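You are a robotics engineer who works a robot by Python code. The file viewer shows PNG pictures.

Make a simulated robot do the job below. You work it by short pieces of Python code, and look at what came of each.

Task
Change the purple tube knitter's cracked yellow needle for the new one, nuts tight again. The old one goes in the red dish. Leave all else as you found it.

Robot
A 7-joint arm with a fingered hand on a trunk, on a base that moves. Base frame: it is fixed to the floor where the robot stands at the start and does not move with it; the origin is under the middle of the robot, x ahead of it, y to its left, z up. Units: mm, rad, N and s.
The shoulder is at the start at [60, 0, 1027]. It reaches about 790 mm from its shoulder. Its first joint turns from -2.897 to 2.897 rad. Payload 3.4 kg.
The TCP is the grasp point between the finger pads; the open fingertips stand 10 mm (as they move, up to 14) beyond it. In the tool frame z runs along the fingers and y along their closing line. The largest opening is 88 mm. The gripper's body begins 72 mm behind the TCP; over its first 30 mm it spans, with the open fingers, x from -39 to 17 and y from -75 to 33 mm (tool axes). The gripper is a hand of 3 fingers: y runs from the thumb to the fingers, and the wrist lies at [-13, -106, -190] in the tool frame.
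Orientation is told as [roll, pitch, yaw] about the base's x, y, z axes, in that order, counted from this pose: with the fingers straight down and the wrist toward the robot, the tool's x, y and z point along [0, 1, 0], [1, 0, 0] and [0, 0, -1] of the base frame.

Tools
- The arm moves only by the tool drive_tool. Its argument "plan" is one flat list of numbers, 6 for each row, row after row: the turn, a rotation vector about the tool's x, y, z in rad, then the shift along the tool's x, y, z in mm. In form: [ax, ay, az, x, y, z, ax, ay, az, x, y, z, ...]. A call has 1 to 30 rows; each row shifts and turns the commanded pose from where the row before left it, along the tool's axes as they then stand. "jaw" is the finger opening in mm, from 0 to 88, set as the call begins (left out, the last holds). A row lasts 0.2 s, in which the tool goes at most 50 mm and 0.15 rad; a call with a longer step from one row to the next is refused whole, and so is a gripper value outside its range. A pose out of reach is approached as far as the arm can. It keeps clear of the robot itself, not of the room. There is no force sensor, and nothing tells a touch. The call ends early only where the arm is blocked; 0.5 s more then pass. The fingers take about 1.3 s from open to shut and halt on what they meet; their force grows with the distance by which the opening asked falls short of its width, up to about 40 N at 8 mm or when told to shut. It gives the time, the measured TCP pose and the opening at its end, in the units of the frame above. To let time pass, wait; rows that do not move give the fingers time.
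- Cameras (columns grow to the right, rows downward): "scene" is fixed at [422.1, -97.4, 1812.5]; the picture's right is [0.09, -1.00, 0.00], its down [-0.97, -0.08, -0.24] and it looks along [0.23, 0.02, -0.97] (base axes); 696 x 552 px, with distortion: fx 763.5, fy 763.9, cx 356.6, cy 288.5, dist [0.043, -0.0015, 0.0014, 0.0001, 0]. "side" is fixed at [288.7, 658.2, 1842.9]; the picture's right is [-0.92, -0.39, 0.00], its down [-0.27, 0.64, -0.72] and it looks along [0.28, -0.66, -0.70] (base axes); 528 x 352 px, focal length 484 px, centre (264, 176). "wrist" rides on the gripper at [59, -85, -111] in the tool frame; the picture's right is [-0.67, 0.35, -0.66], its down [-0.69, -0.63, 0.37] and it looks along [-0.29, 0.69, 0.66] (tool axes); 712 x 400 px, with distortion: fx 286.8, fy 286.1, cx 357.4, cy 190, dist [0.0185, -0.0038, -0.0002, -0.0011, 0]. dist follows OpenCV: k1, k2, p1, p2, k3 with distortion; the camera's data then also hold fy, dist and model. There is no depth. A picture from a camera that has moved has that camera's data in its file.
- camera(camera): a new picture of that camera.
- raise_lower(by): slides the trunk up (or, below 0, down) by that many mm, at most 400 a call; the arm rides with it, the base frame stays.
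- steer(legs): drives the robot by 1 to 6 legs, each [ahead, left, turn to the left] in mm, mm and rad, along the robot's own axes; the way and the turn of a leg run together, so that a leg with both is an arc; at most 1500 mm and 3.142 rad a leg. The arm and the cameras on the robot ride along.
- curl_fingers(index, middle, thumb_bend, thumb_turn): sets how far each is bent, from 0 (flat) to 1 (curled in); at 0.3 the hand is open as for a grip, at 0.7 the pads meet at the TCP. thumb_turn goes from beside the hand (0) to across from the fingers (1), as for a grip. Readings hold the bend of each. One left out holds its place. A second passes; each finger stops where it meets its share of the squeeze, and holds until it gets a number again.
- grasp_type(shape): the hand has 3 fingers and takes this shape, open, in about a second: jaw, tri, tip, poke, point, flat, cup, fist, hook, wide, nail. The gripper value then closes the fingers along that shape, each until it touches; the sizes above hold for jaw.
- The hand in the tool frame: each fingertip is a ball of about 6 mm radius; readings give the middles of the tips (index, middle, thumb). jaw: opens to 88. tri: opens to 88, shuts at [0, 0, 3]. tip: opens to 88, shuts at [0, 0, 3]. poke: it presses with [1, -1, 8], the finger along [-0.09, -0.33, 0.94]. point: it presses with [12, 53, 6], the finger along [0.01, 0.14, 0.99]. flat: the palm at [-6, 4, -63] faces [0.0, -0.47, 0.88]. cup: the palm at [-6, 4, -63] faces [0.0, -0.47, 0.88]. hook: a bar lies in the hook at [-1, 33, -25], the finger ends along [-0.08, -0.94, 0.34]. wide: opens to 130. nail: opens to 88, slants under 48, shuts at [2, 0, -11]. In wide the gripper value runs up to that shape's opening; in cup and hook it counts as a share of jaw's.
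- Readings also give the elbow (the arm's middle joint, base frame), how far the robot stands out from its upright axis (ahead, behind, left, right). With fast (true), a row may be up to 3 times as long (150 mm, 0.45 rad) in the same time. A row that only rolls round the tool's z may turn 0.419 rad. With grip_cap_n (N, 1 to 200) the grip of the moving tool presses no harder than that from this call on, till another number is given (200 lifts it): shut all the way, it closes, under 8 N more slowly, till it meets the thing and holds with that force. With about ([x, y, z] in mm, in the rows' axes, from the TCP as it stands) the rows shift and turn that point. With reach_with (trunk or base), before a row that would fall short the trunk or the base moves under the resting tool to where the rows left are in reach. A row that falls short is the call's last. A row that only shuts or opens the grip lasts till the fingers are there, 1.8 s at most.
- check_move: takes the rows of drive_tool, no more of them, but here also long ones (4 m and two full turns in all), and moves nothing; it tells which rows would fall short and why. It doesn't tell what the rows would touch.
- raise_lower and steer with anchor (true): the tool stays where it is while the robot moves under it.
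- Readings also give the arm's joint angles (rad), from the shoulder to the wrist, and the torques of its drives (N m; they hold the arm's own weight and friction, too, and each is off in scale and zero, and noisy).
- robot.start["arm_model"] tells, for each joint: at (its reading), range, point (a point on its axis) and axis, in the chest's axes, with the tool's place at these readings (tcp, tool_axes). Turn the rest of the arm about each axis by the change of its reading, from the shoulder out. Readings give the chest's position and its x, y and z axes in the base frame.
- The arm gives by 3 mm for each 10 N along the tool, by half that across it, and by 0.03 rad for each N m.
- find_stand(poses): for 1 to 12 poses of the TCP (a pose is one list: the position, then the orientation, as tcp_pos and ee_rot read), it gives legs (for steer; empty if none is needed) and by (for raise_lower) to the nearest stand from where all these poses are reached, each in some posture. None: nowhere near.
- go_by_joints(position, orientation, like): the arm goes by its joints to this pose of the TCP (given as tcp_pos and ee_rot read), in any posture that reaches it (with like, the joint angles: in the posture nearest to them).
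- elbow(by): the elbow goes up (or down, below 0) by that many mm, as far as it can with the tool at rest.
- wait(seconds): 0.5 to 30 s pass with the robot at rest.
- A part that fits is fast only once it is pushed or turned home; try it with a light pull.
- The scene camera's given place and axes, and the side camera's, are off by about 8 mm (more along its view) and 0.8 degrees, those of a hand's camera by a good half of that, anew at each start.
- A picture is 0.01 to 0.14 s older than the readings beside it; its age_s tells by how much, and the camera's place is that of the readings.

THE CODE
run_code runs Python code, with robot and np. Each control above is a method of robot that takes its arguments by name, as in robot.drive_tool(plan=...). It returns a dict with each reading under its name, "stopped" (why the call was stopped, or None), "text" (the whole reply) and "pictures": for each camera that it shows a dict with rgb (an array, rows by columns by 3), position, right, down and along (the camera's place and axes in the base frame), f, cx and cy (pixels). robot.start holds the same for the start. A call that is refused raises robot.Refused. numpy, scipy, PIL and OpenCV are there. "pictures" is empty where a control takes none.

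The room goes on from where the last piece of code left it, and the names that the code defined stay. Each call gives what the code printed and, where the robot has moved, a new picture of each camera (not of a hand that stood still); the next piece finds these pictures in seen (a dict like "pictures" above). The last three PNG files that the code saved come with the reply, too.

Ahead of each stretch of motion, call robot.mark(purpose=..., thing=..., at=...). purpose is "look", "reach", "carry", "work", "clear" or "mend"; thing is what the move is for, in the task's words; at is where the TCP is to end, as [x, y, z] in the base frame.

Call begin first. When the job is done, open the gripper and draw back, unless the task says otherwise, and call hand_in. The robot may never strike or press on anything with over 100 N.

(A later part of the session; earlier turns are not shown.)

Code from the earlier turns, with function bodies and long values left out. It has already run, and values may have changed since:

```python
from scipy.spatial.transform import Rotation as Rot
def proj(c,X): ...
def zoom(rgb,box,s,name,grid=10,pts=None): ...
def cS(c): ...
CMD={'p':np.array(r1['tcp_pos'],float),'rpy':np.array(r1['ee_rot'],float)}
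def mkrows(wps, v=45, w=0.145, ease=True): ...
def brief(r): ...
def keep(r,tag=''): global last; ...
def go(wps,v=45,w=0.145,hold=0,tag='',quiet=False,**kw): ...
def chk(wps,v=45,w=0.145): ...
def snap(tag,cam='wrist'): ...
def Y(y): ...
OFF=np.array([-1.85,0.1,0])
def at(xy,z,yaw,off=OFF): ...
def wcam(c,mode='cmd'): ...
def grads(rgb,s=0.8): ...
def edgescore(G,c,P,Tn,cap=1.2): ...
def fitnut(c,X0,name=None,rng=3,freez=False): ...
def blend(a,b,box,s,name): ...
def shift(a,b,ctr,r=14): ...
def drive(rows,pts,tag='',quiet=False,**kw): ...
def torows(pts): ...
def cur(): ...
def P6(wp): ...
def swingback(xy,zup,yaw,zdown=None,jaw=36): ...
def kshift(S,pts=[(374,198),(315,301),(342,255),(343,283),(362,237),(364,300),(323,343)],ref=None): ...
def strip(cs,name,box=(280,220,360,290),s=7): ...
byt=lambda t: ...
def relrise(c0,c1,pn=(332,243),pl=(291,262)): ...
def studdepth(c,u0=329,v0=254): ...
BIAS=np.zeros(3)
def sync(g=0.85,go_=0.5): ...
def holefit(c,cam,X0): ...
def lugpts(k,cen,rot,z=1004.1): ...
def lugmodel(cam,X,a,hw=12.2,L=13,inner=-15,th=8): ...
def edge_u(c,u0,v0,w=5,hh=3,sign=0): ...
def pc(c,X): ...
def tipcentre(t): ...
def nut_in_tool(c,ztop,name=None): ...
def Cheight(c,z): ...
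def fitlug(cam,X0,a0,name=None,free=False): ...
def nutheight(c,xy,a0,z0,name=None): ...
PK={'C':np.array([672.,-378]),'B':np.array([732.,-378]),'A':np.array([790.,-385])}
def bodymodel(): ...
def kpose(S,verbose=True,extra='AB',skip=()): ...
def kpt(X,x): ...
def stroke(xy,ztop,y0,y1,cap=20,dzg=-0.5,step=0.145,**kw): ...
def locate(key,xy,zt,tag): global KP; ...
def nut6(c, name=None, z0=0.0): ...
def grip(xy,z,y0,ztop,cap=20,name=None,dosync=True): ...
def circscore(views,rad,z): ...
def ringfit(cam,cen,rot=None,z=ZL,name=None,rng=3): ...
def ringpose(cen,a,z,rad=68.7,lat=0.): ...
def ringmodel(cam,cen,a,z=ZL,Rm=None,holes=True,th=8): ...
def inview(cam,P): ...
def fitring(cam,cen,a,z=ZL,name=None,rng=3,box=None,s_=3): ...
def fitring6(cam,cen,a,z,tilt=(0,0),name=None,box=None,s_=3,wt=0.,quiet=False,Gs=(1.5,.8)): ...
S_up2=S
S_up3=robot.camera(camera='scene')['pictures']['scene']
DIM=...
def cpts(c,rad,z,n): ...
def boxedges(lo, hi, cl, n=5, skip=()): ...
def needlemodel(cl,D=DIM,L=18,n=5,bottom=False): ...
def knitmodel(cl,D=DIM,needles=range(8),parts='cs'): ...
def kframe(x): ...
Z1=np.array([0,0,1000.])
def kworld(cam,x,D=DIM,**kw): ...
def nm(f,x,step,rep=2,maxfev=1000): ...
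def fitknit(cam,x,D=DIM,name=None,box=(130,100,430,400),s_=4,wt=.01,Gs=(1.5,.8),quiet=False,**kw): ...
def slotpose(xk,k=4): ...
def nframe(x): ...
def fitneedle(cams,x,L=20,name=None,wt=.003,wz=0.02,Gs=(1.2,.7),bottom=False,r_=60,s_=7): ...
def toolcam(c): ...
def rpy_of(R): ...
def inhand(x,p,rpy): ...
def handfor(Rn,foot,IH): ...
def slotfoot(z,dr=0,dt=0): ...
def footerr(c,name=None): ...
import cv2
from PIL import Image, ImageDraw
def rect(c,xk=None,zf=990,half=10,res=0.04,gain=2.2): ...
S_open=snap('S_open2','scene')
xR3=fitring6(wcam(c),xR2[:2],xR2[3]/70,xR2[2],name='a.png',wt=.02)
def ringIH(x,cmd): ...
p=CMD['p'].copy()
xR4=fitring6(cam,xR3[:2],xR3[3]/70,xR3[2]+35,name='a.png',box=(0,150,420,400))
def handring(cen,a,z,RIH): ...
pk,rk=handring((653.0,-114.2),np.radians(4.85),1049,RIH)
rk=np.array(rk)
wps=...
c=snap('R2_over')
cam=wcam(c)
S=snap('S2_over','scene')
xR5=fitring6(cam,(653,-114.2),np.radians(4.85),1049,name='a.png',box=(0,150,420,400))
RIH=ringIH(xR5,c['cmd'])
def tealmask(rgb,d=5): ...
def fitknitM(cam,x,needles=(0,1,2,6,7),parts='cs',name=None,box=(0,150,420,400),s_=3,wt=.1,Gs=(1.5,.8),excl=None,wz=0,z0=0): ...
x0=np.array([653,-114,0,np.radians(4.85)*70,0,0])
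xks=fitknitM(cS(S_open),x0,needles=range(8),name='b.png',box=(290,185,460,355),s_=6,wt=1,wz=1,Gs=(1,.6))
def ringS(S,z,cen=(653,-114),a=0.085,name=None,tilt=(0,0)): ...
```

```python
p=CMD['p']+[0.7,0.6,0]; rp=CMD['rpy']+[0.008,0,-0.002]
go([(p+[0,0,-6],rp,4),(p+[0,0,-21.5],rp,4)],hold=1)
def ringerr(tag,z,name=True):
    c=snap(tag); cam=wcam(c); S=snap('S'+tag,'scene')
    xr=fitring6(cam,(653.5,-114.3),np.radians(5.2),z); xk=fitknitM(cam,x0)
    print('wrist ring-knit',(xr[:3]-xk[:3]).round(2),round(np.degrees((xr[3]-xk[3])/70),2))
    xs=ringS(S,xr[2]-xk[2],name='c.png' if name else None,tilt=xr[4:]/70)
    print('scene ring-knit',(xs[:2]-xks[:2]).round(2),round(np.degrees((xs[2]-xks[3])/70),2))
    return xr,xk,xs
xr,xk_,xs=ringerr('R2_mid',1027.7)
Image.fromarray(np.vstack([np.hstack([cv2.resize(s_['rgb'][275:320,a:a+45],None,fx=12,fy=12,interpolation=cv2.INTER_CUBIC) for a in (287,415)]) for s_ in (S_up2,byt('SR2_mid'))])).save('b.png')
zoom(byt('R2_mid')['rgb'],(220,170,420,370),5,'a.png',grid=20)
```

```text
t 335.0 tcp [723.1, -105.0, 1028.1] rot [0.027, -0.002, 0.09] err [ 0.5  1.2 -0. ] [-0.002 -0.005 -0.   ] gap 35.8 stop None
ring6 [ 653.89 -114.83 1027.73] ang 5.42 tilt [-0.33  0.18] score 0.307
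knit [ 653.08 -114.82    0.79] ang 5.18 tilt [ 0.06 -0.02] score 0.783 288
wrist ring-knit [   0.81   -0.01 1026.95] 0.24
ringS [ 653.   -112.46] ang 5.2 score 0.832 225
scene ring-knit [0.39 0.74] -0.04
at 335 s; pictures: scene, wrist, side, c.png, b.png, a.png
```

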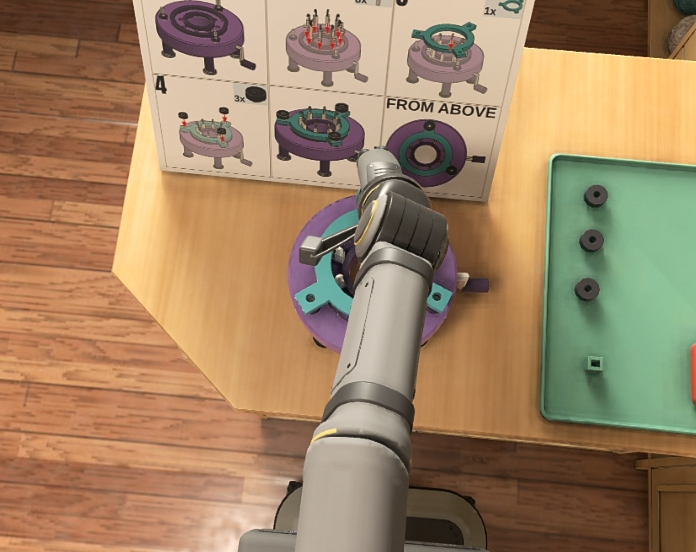

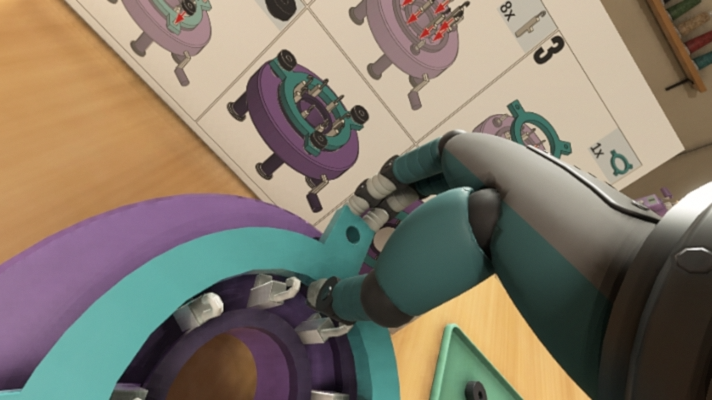

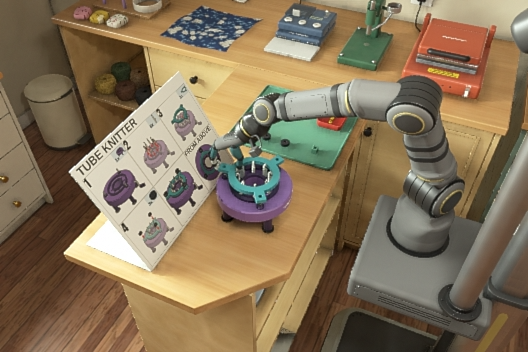

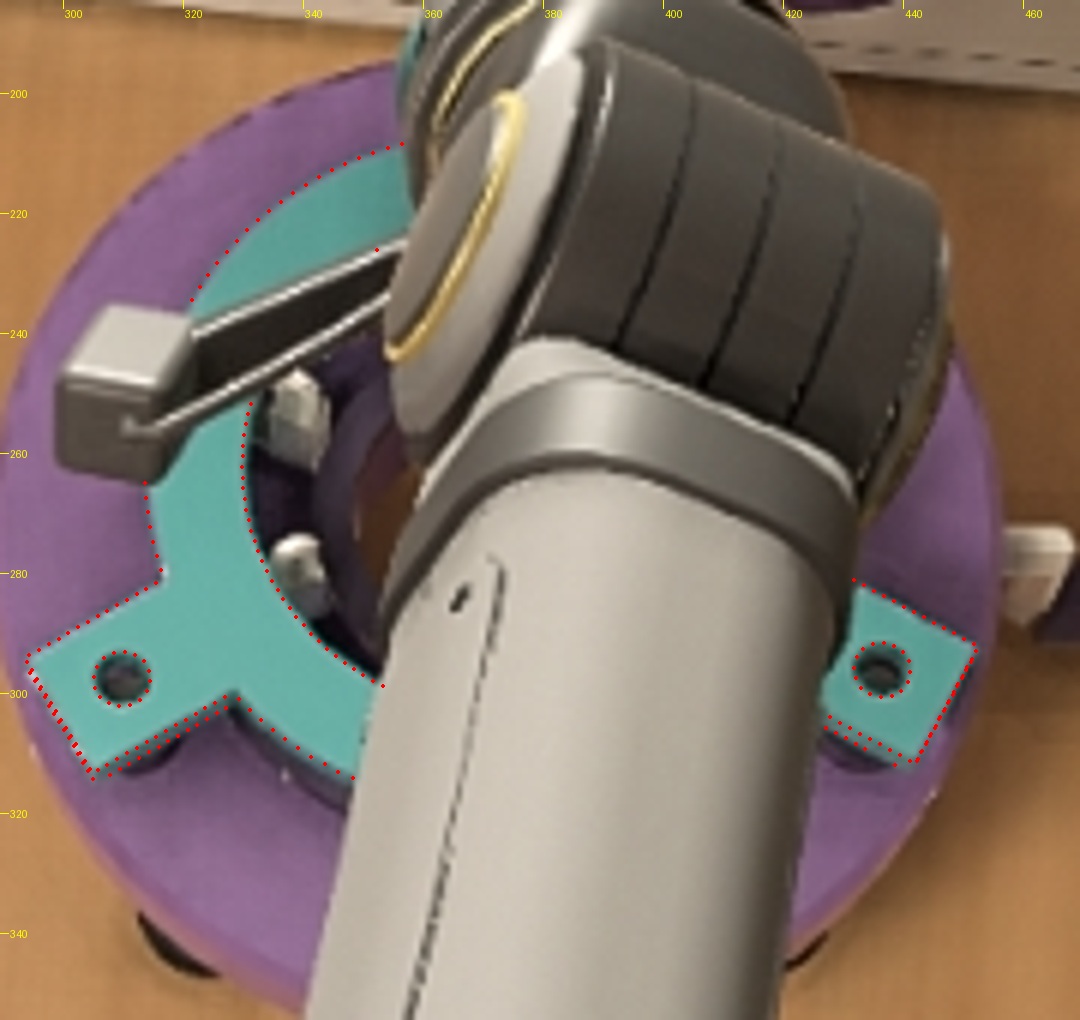

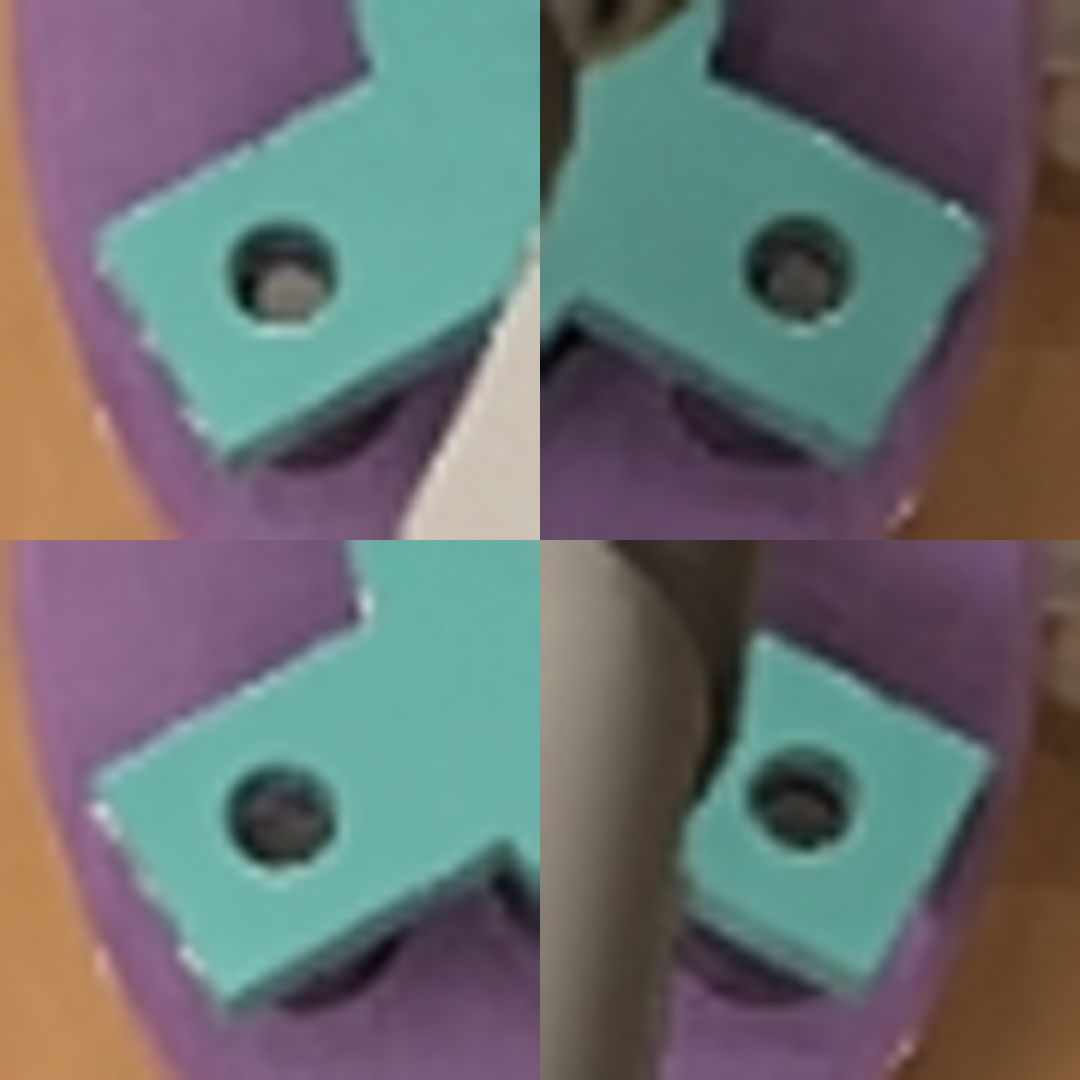

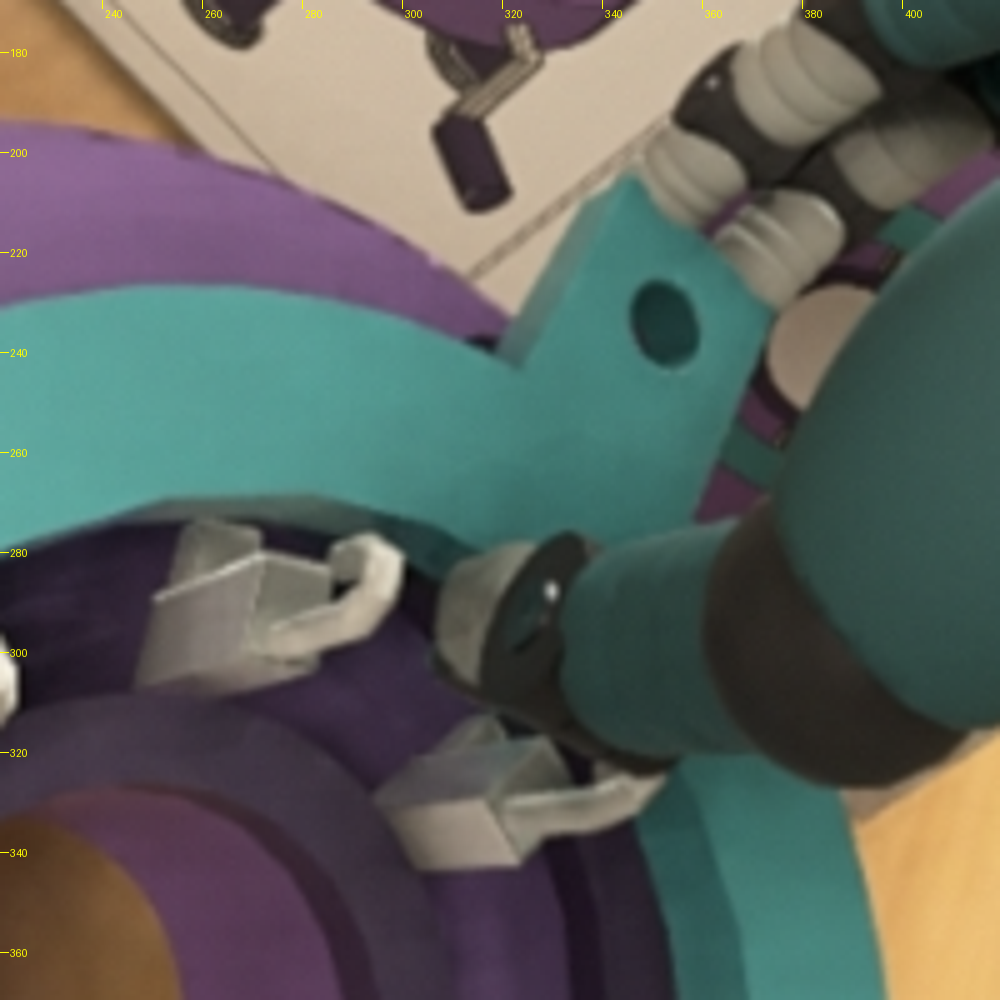

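```python
p=CMD['p']+[-0.4,-0.35,0]
go([(p+[0,0,-1],CMD['rpy'],2),(p+[0,0,-8],CMD['rpy'],2.4)],hold=1)
xr,xk_,xs=ringerr('R2_in1',1019.7)
zoom(byt('R2_in1')['rgb'],(220,170,420,370),5,'a.png',grid=20)
```

```text
t 336.2 tcp [722.4, -106.4, 1020.2] rot [0.027, -0.001, 0.09] err [0.2 0.1 0.1] [-0.002 -0.004 -0.   ] gap 35.8 stop None
ring6 [ 653.25 -114.56 1019.94] ang 5.03 tilt [-0.21  0.18] score 0.306
knit [ 652.63 -114.55    0.25] ang 4.79 tilt [ 0.04 -0.03] score 0.761 288
wrist ring-knit [   0.62   -0.02 1019.7 ] 0.24
ringS [ 652.96 -112.63] ang 4.65 score 0.858 227
scene ring-knit [0.34 0.58] -0.59
at 336 s; pictures: scene, wrist, side, c.png, a.png
```

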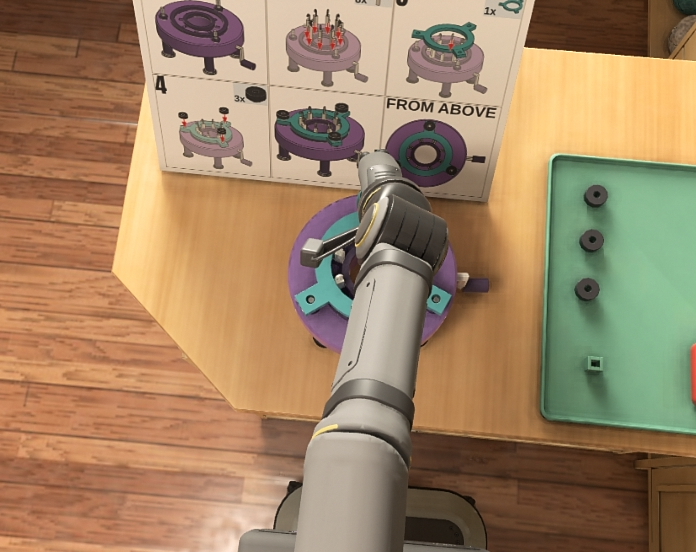

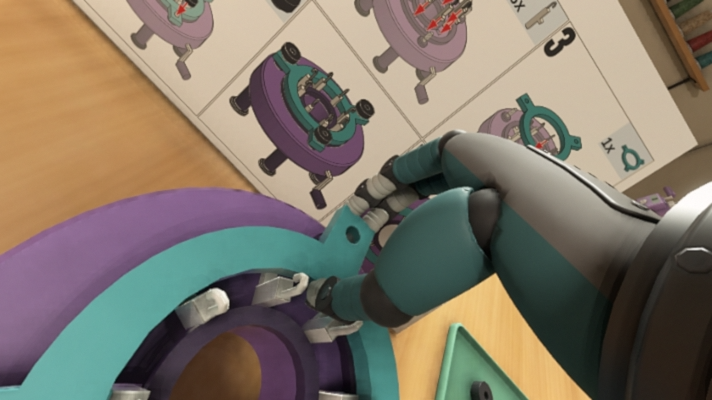

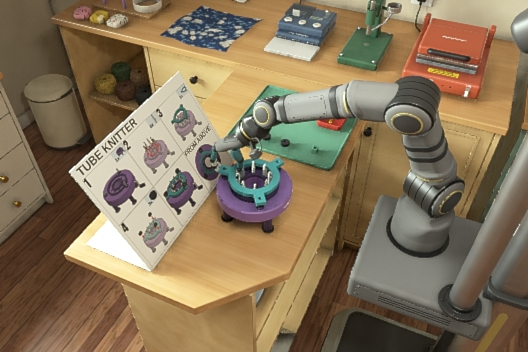

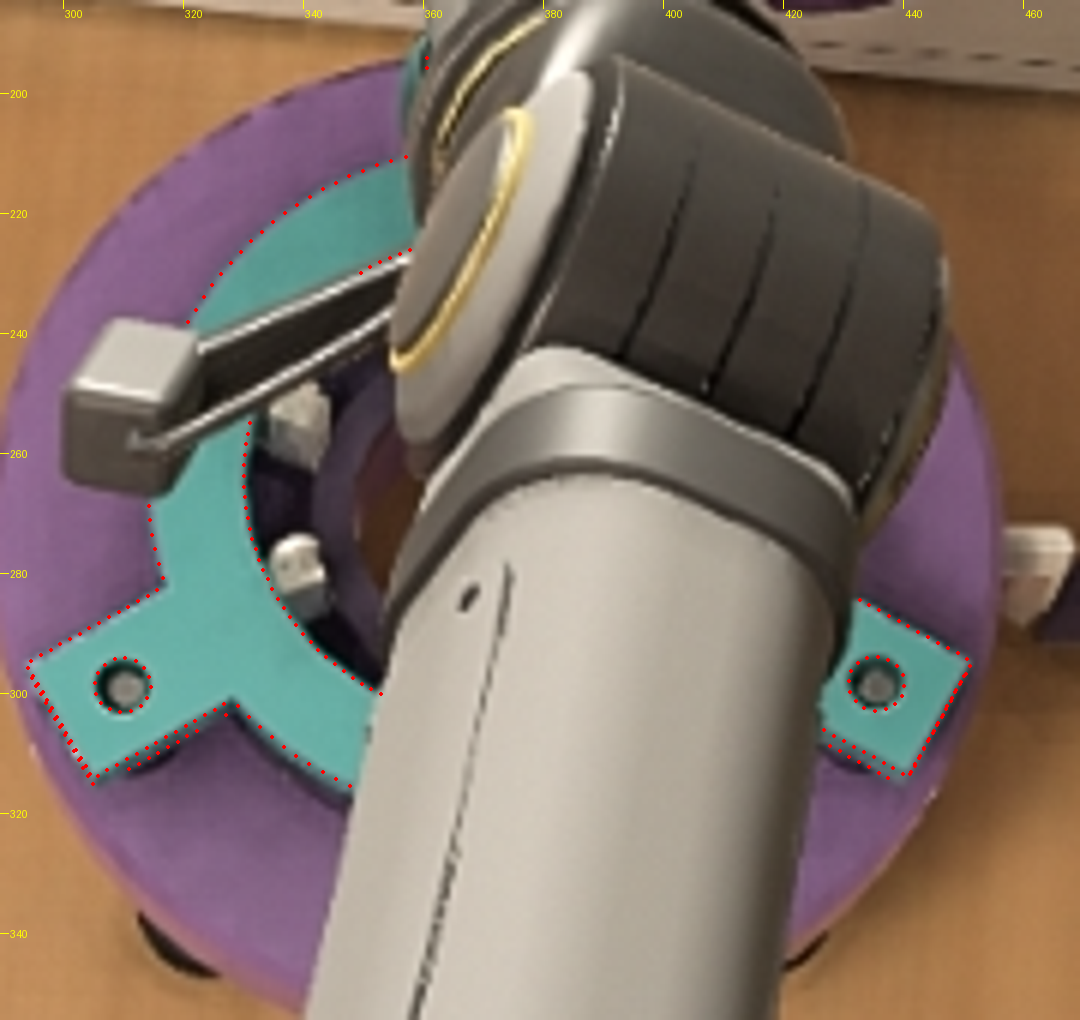

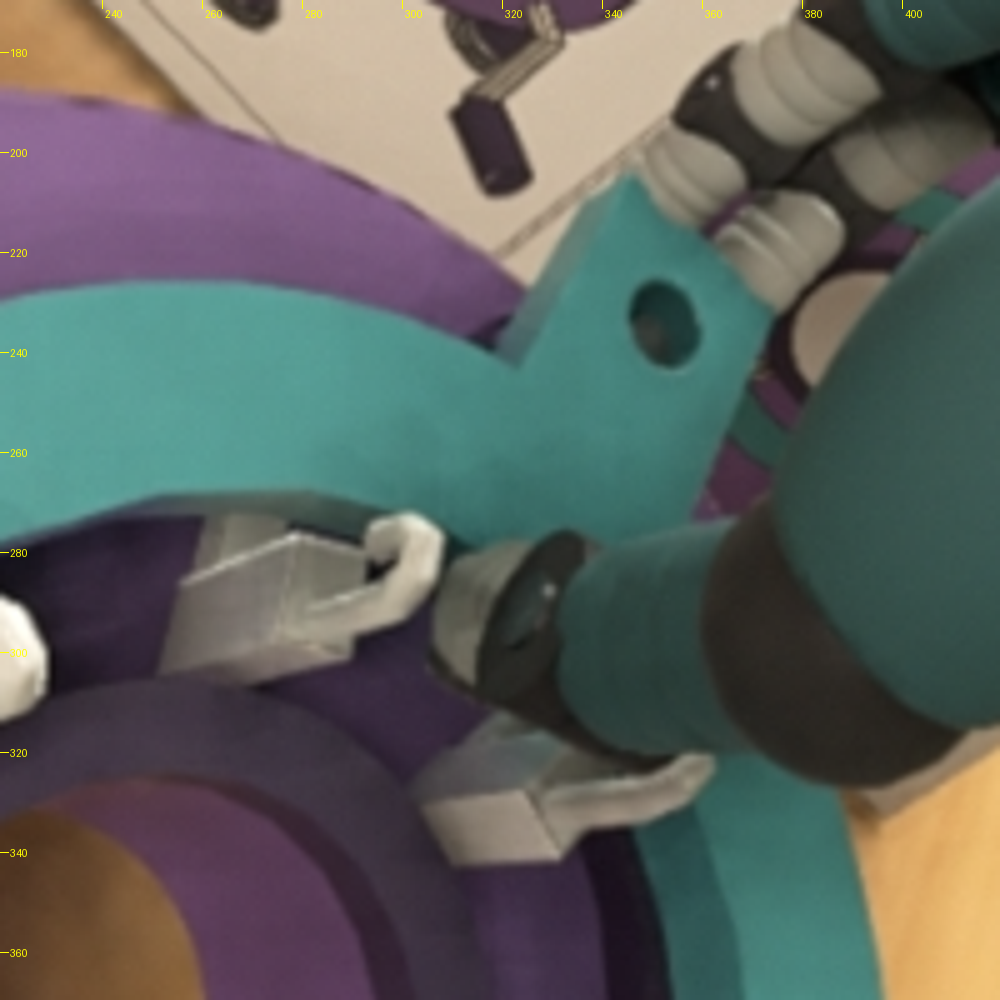

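```python
p=CMD['p'].copy(); p[:2]+=[-0.1,0.0]; p[2]=1005.2
go([(p+[0,0,4],CMD['rpy']+[-.004,0,0],4),(p,CMD['rpy']+[-.008,0,0],2)],hold=1)
xr,xk_,xs=ringerr('R2_seat',1005)
zoom(byt('R2_seat')['rgb'],(220,170,420,370),5,'a.png',grid=20)
zoom(byt('R_grip')['rgb'],(220,170,420,370),5,'b.png',grid=20)
print(np.round(last['joint torques'],2))
```

```text
t 337.7 tcp [722.9, -104.4, 1005.4] rot [0.019, 0.005, 0.091] err [0.8 2.1 0.2] [-0.002  0.002  0.001] gap 35.8 stop None
ring6 [ 653.16 -114.57 1004.77] ang 5.07 tilt [-0.47 -0.21] score 0.278
knit [ 652.94 -114.32    0.97] ang 4.85 tilt [0.02 0.02] score 0.69 275
wrist ring-knit [   0.22   -0.26 1003.8 ] 0.22
ringS [ 652.65 -112.55] ang 4.62 score 0.791 220
scene ring-knit [0.03 0.66] -0.62
[-1.59 -5.53 -0.75 -6.66  0.28 -0.18  0.03]
at 338 s; pictures: scene, wrist, side, c.png, a.png, b.png
```

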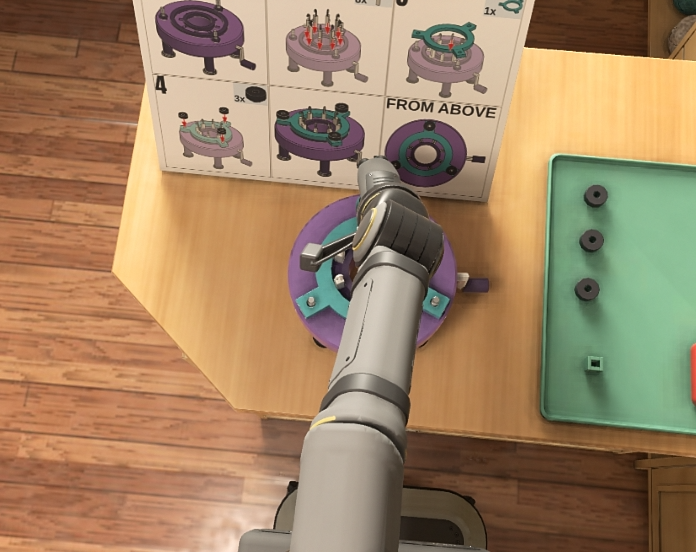

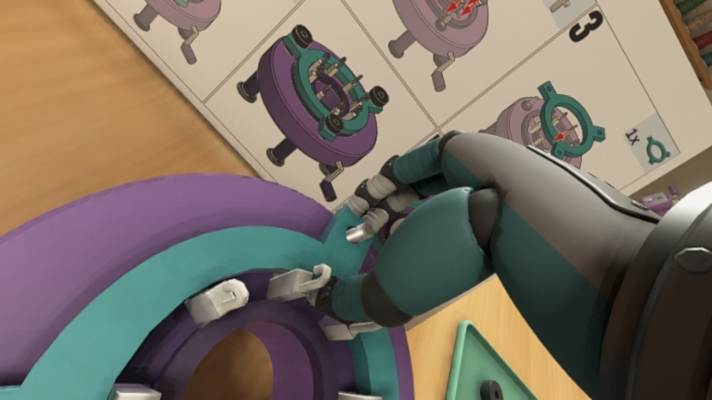

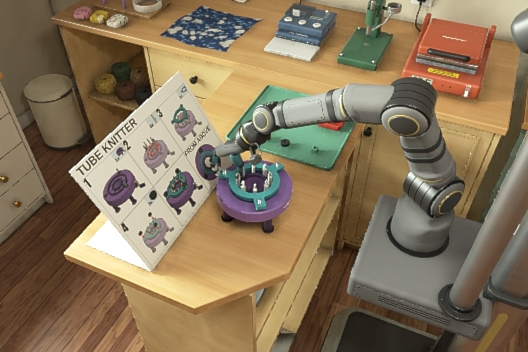

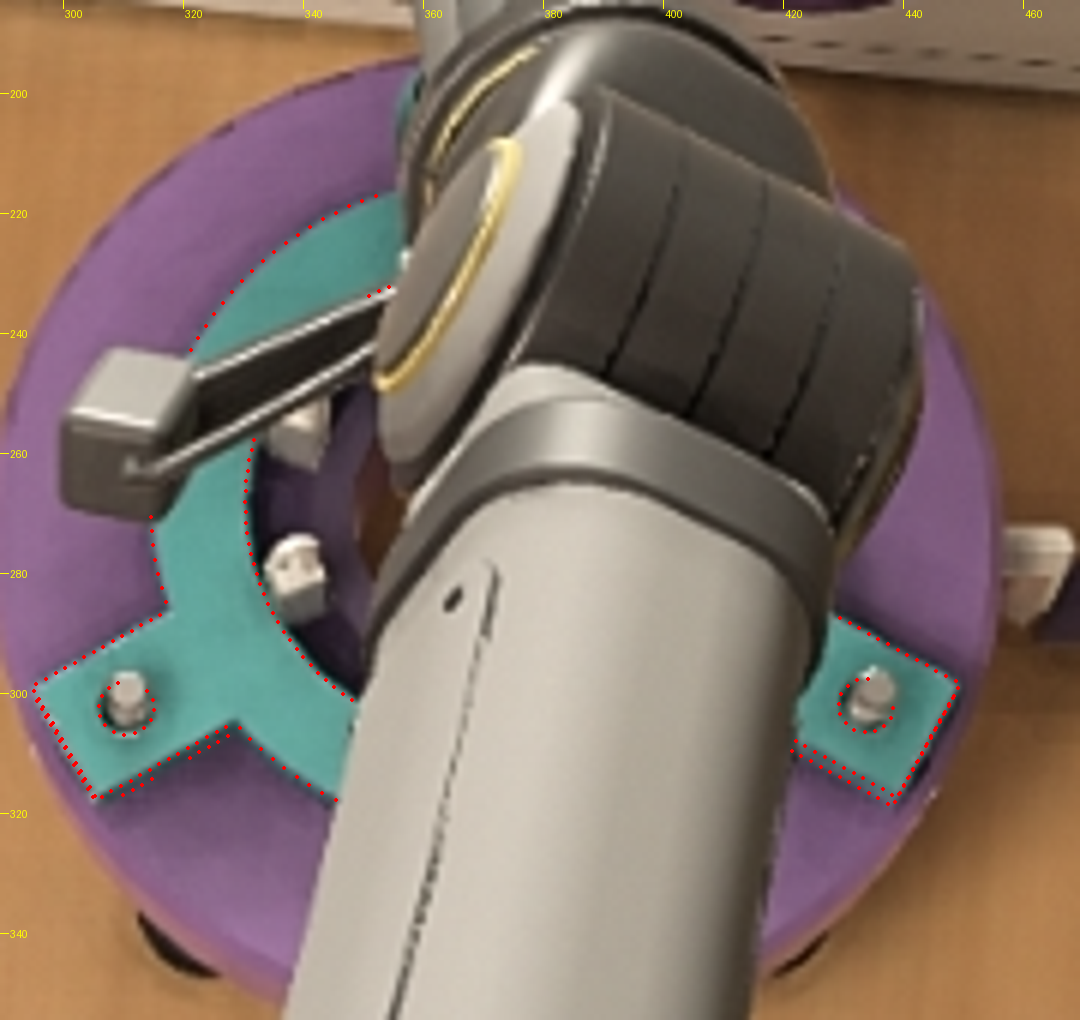

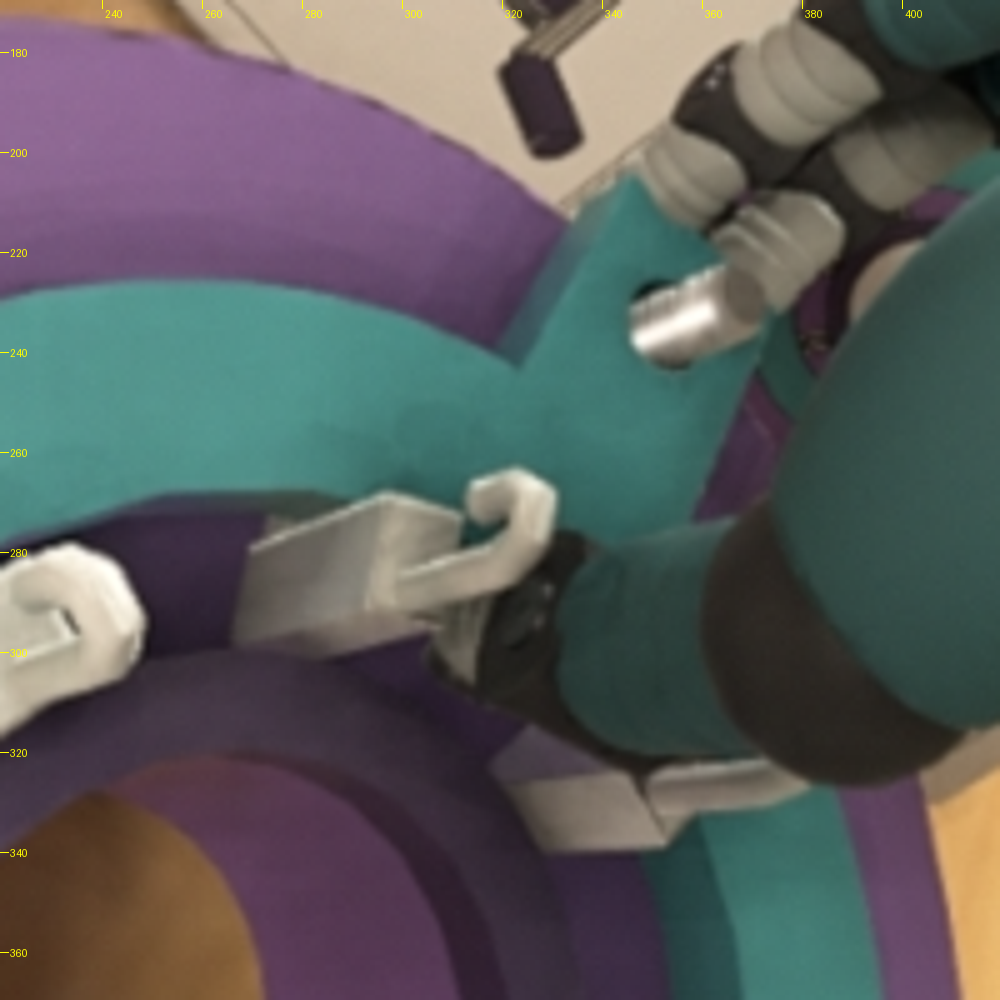

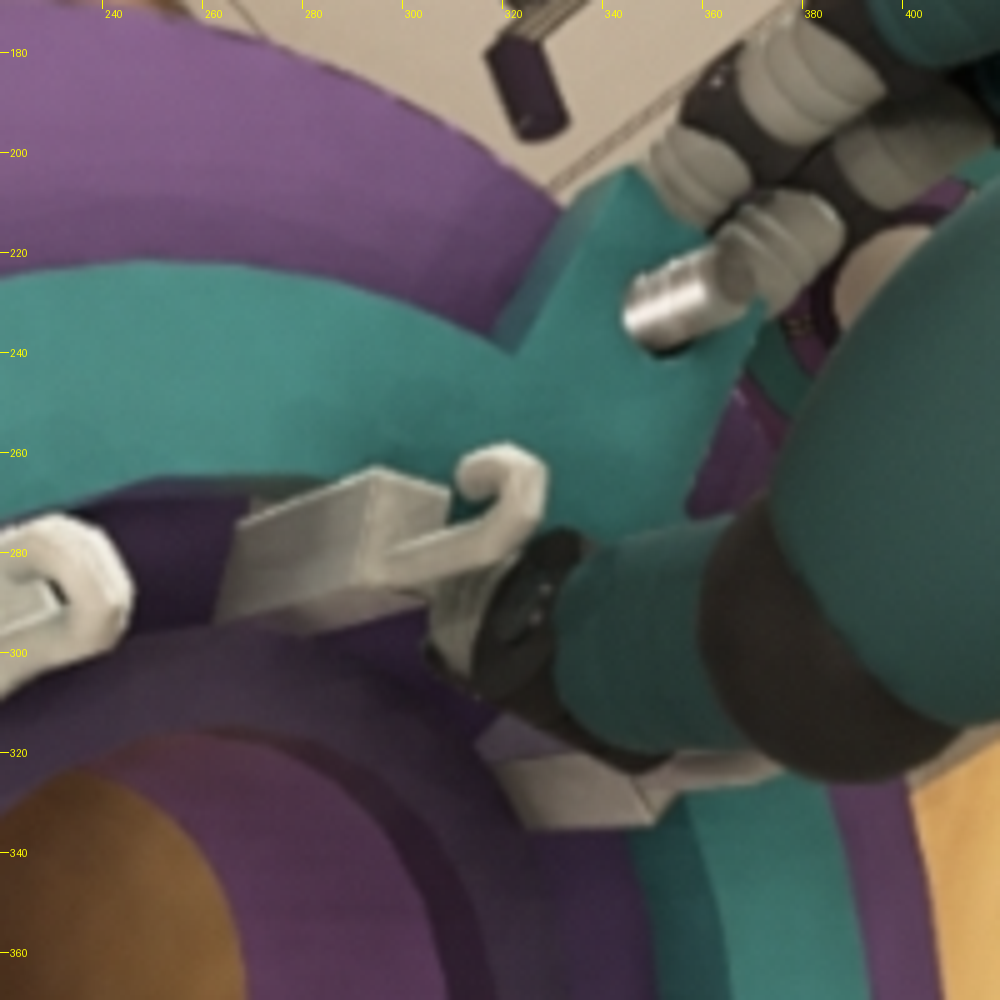

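```python
robot.mark(purpose='clear',thing='ring',at=[722,-107,1055])
p=CMD['p'].copy()
go([],hold=2,jaw=51)
go([(p+[0,0,12],CMD['rpy']*[.6,1,1],6),(p+[0,0,36],CMD['rpy']*[.2,0,1],12),(p+[0,0,52],Y(0.09),16)])
c=snap('R2_off'); cam=wcam(c)
xk_=fitknitM(cam,x0); xr=fitring6(cam,xk_[:2],xk_[3]/70,1005,name='a.png',box=(0,150,420,400))
print(OFF,PK)
for t in ['C_off','C_parked','B_off','B_parked','A_off','A_parked','C_end','B_end','A_end','A_pull']: print(t,byt(t)['cmd'])
```

```text
t 339.0 tcp [724.3, -105.8, 1006.2] rot [0.019, 0.005, 0.091] err [2.2 0.7 1. ] [-0.002  0.002  0.001] gap 51.2 stop None
t 340.5 tcp [723.0, -104.9, 1056.8] rot [0.0, -0.006, 0.091] err [ 0.9  1.6 -0.4] [ 0.    -0.006  0.001] gap 52.0 stop None
knit [ 651.41 -114.79    2.13] ang 5.0 tilt [-0. -0.] score 0.831 239
ring6 [ 651.67 -114.94 1004.16] ang 5.11 tilt [-0.76 -0.8 ] score 0.336
[-1.  0.  0.] {'C': array([ 673.981, -376.669]), 'B': array([ 736.157, -382.33 ]), 'A': array([ 795.871, -387.091])}
C_off (array([ 615.1  , -186.511, 1057.9  ]), array([0. , 0. , 2.5]))
C_parked (array([ 672. , -378. ,  920.3]), array([0., 0., 0.]))
B_off (array([ 608.156,  -50.482, 1058.216]), array([0. , 0. , 2.6]))
B_parked (array([ 740.935, -373.885,  919.3  ]), array([ 0. ,  0. , -0.7]))
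A_off (array([ 727.728, -106.888, 1056.077]), array([0.  , 0.  , 1.85]))
A_parked (array([ 800.287, -385.971,  919.   ]), array([ 0. ,  0. , -0.6]))
C_end (array([ 615.1  , -186.511, 1026.4  ]), array([0. , 0. , 2.5]))
B_end (array([ 608.156,  -50.482, 1024.716]), array([0. , 0. , 2.6]))
A_end (array([ 727.728, -106.888, 1024.577]), array([0.  , 0.  , 1.95]))
A_pull (array([ 727.728, -106.888, 1028.077]), array([0.  , 0.  , 1.95]))
at 341 s; pictures: scene, wrist, side, a.png
```

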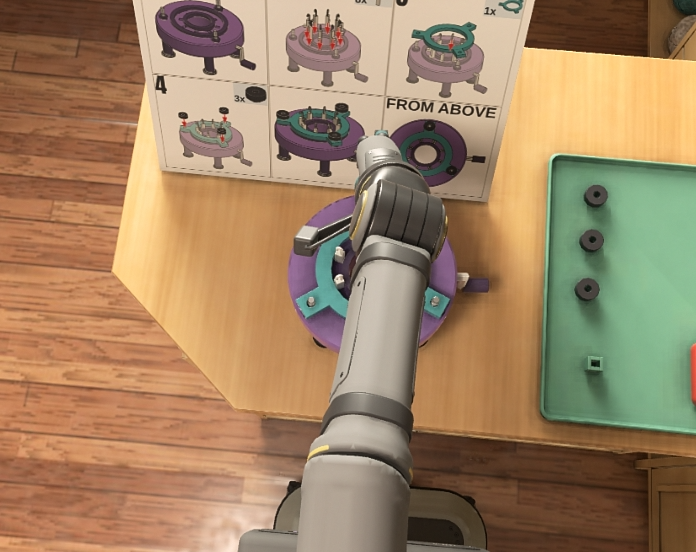

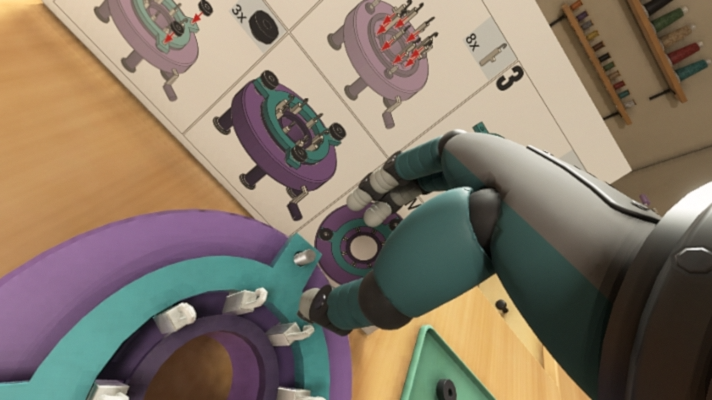

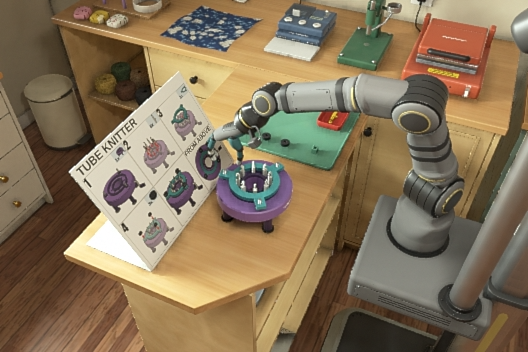

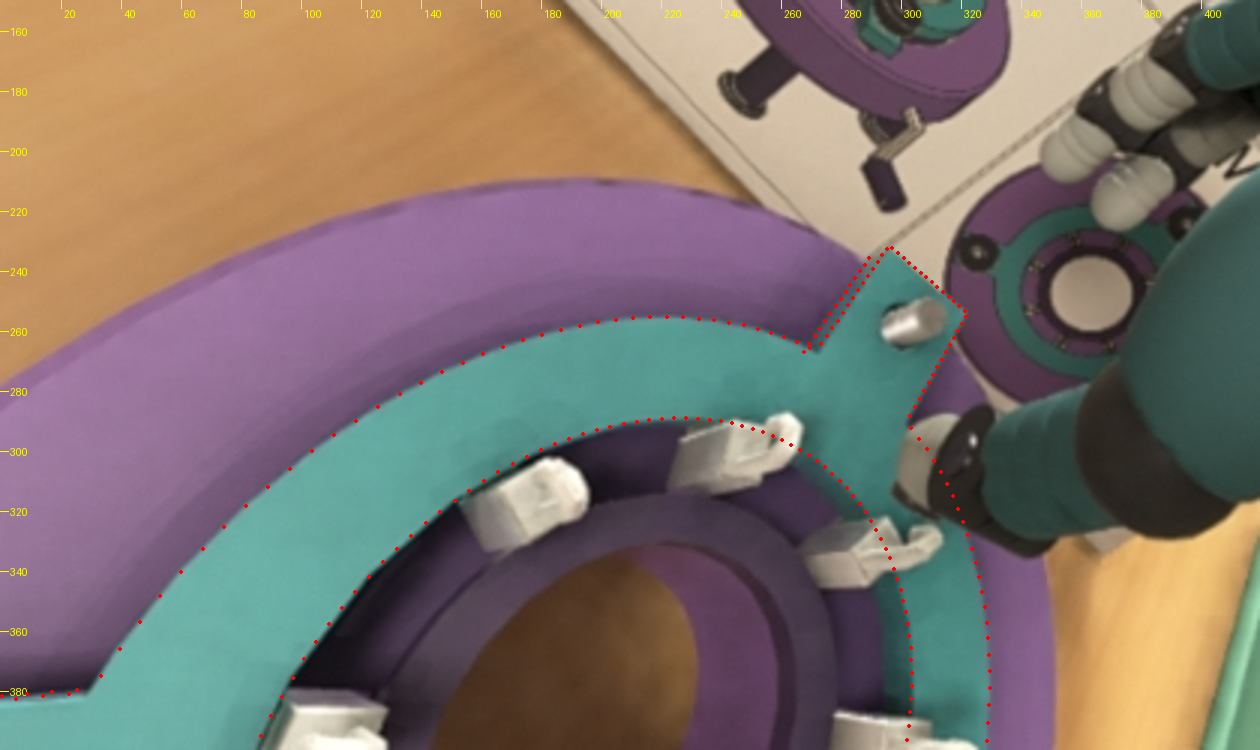

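```python
print(BIAS)
for k in 'ABC': fitnut(cS(S_open),[*PK[k],920.5],rng=3)
CMD['p']+=np.array([0.9,1.2,-0.4]); CMD['rpy']+=np.array([0,-0.003,0])
yp=1.6
pa,ra=at(PK['A'],921,yp)
wps=[((745,-230,1062),Y(0.55)),((785,-350,1010),Y(1.2)),(pa+[0,4,45],Y(1.55)),(pa+[0,0,20],ra,13)]
print(chk(wps,40,0.145))
robot.mark(purpose='reach',thing='nut',at=[float(v) for v in pa])
go(wps,v=40,jaw=38)
c=snap('A2_above'); XA=fitnut(wcam(c),[*PK['A'],920.5],'a.png',rng=4); fitnut(wcam(c),XA,rng=1,freez=True)
```

```text
[0. 0. 0.]
nut [ 795.04 -387.    920.5 ] ang 25.1 score 0.911
nut [ 735.23 -381.74  920.5 ] ang 1.9 score 0.872
nut [ 672.37 -376.25  920.5 ] ang 27.3 score 0.876
would fall short: row 9, 10, 11, 12 (row 9: the arm is stretched; short by 18.0 mm and 0.087 rad; no clear posture reaches the last pose from here; it does with the base 200.0 mm ahead and 0.0 to the left; with reach_with the robot looks for a place from which the rows are in reach)
fingertips at the last pose, as now bent (base frame): [[788.0, -356.0, 937.0], [803.0, -354.0, 938.0], [795.0, -418.0, 938.0]]
t 343.1 tcp [778.8, -335.0, 1015.9] rot [-0.001, 0.006, 1.123] err [-16.1  52.1  74.9] [-0.001  0.006 -0.477] gap 38.6 stop None
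nut [ 792.39 -390.56  920.5 ] ang 16.9 score 0.191
nut [ 792.3  -390.7   920.76] ang 16.9 score 0.191
at 343 s; pictures: scene, wrist, side, a.png
```

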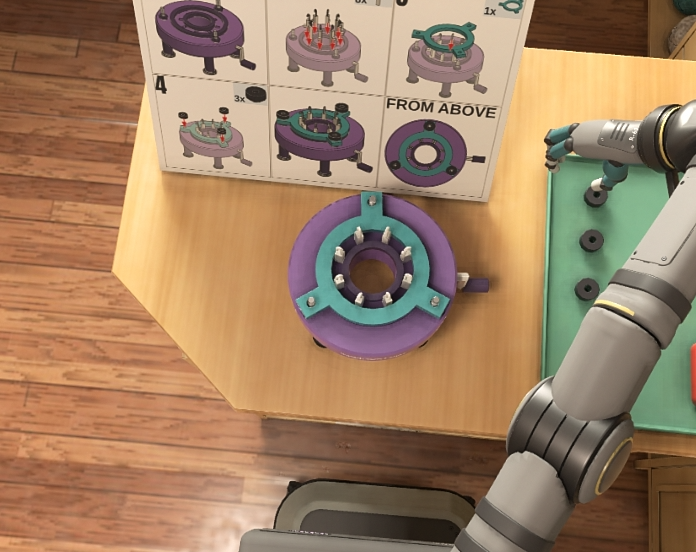

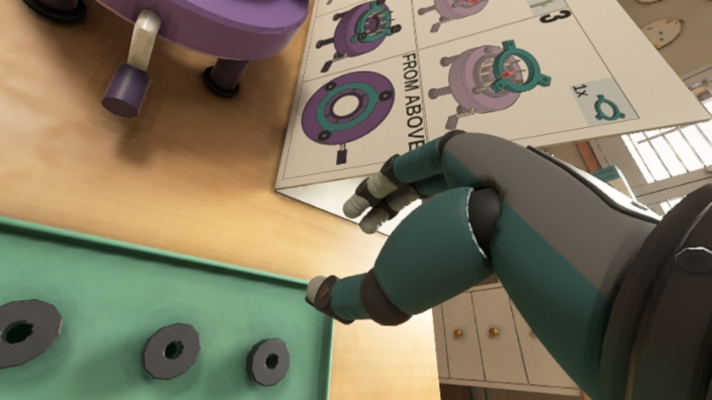

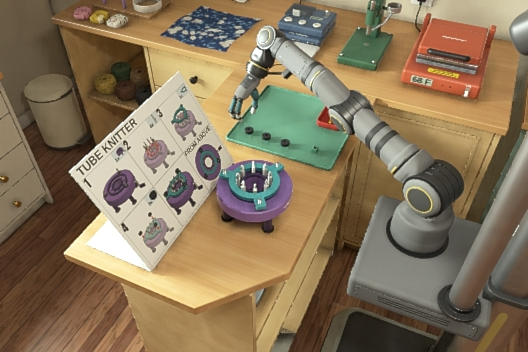

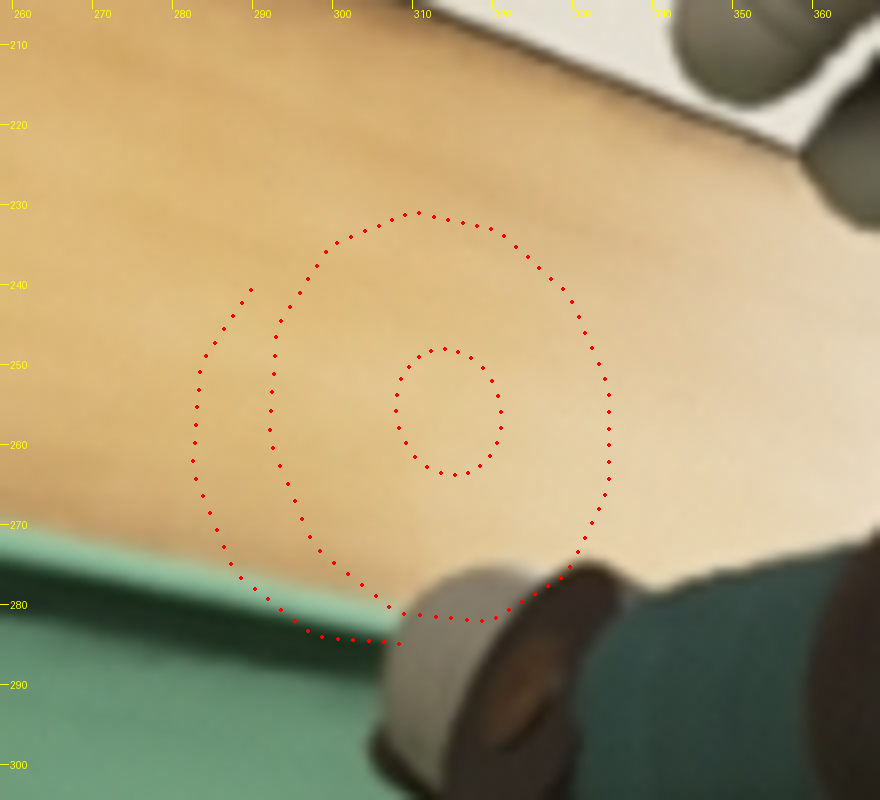

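```python
print(last['text'][:900])
CMD['p']=np.array(last['tcp_pos'],float); CMD['rpy']=np.array(last['ee_rot'],float)
c=snap('A2_short'); 
PKw={k:fitnut(wcam(c),[*PK[k],920.5],rng=4) for k in 'ABC'}
for yp in (0.8,0.65,0.5):
    pa,ra=at(PK['A'],921,yp)
    wps=[(pa+[-4,10,50],Y(yp+0.1)),(pa+[0,0,20],ra,13),(pa,ra,10)]
    print(yp); chk(wps,35,0.145)
```

```text
t: 343.1
tcp_pos: [778.8, -335.0, 1015.9]
ee_rot: [-0.001, 0.006, 1.123]
finger_gap: 38.6
shape: jaw
bend: [0.53, 0.53, 0.52, 1.0]
fingertips: [[5.0, 24.5, 3.0], [-8.9, 25.1, 2.7], [0.1, -26.5, 2.1]]
joint angles: [0.408, 1.223, -0.468, 0.272, 1.087, 1.705, -1.58]
joint torques: [-0.21, -11.13, 0.02, -5.4, 0.35, -0.03, 0.03]
elbow: [471.5, -293.8, 1145.5]
out of reach, approached as far as the arm can: row 9 (row 9: the arm is stretched; short by 16.0 mm and 0.07 rad)
joints allow a turn about the tool's z of: [0.0, 0.0]
trunk travel left (down, up): [-560.0, 30.0]
robot x, y, heading: [185.0, -173.2, -0.004]
stands out: [632.0, 270.0, 276.0, 317.0]
chest position: [186.2, -174.6, 1084.8]
chest axes: [[1.0, -0.0038, -0.0001], [0.0038, 1.0, -0.0001], [0.0001, 0.0001, 1.0]]
nut [ 796.99 -387.68  920.5 ] ang 22.7 score 0.78
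nut [ 737.22 -382.29  920.5 ] ang 9.2 score 0.704
nut [ 673.62 -376.92  920.5 ] ang 30.0 score 0.536
0.8
0.65
0.5
at 343 s; pictures: scene, wrist, side
```

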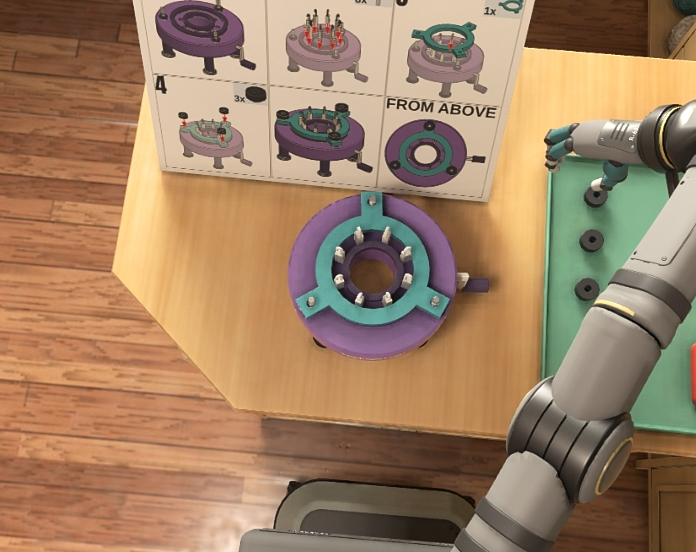

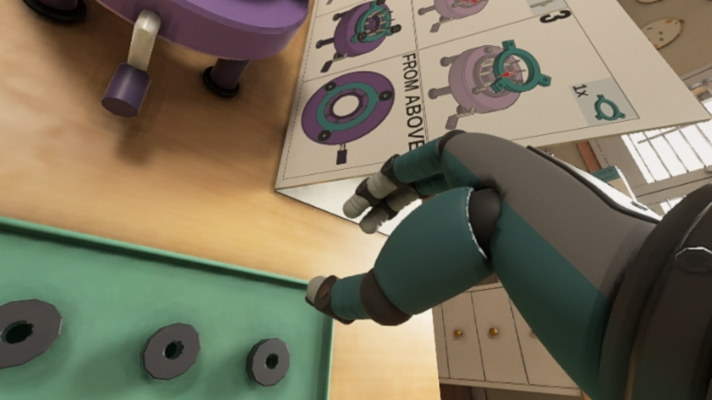

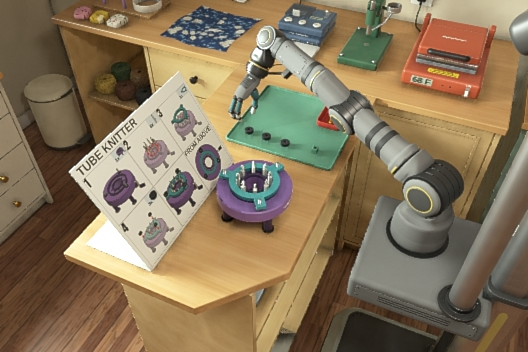

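```python
def go(wps,v=45,w=0.145,hold=0,tag='',quiet=False,**kw):
    rows,pts=mkrows(wps,v,w); rows+= [np.zeros(6)]*hold; pts+=[pts[-1]]*hold
    for i in range(0,len(rows),30):
        r=robot.drive_tool(plan=[float(x) for x in np.ravel(rows[i:i+30])],**kw)
        e=pts[min(i+30,len(rows))]; CMD['p']=e[:3].copy(); CMD['rpy']=e[3:].copy()
        keep(r,tag)
        if r['stopped'] or 'out of reach' in r['text']:
            print(r['text']); raise RuntimeError('stopped or short')
    if not quiet: brief(r)
    return r
for yp in (0.8,0.65,0.5):
    pa,ra=at(PK['A'],921,yp)
    wps=[(pa+[-6,10,50],Y(yp+0.03)),(pa+[0,0,20],ra,13),(pa,ra,10)]
    print(yp,chk(wps,35,0.145))
```

```text
0.8 every row is in reach
fingertips at the last pose, as now bent (base frame): [[810.0, -364.0, 919.0], [820.0, -374.0, 919.0], [778.0, -405.0, 919.0]]
0.65 every row is in reach
fingertips at the last pose, as now bent (base frame): [[813.0, -367.0, 919.0], [822.0, -378.0, 919.0], [776.0, -402.0, 919.0]]
0.5 every row is in reach
fingertips at the last pose, as now bent (base frame): [[816.0, -370.0, 919.0], [822.0, -382.0, 919.0], [773.0, -398.0, 919.0]]
at 343 s; pictures: scene, wrist, side
```

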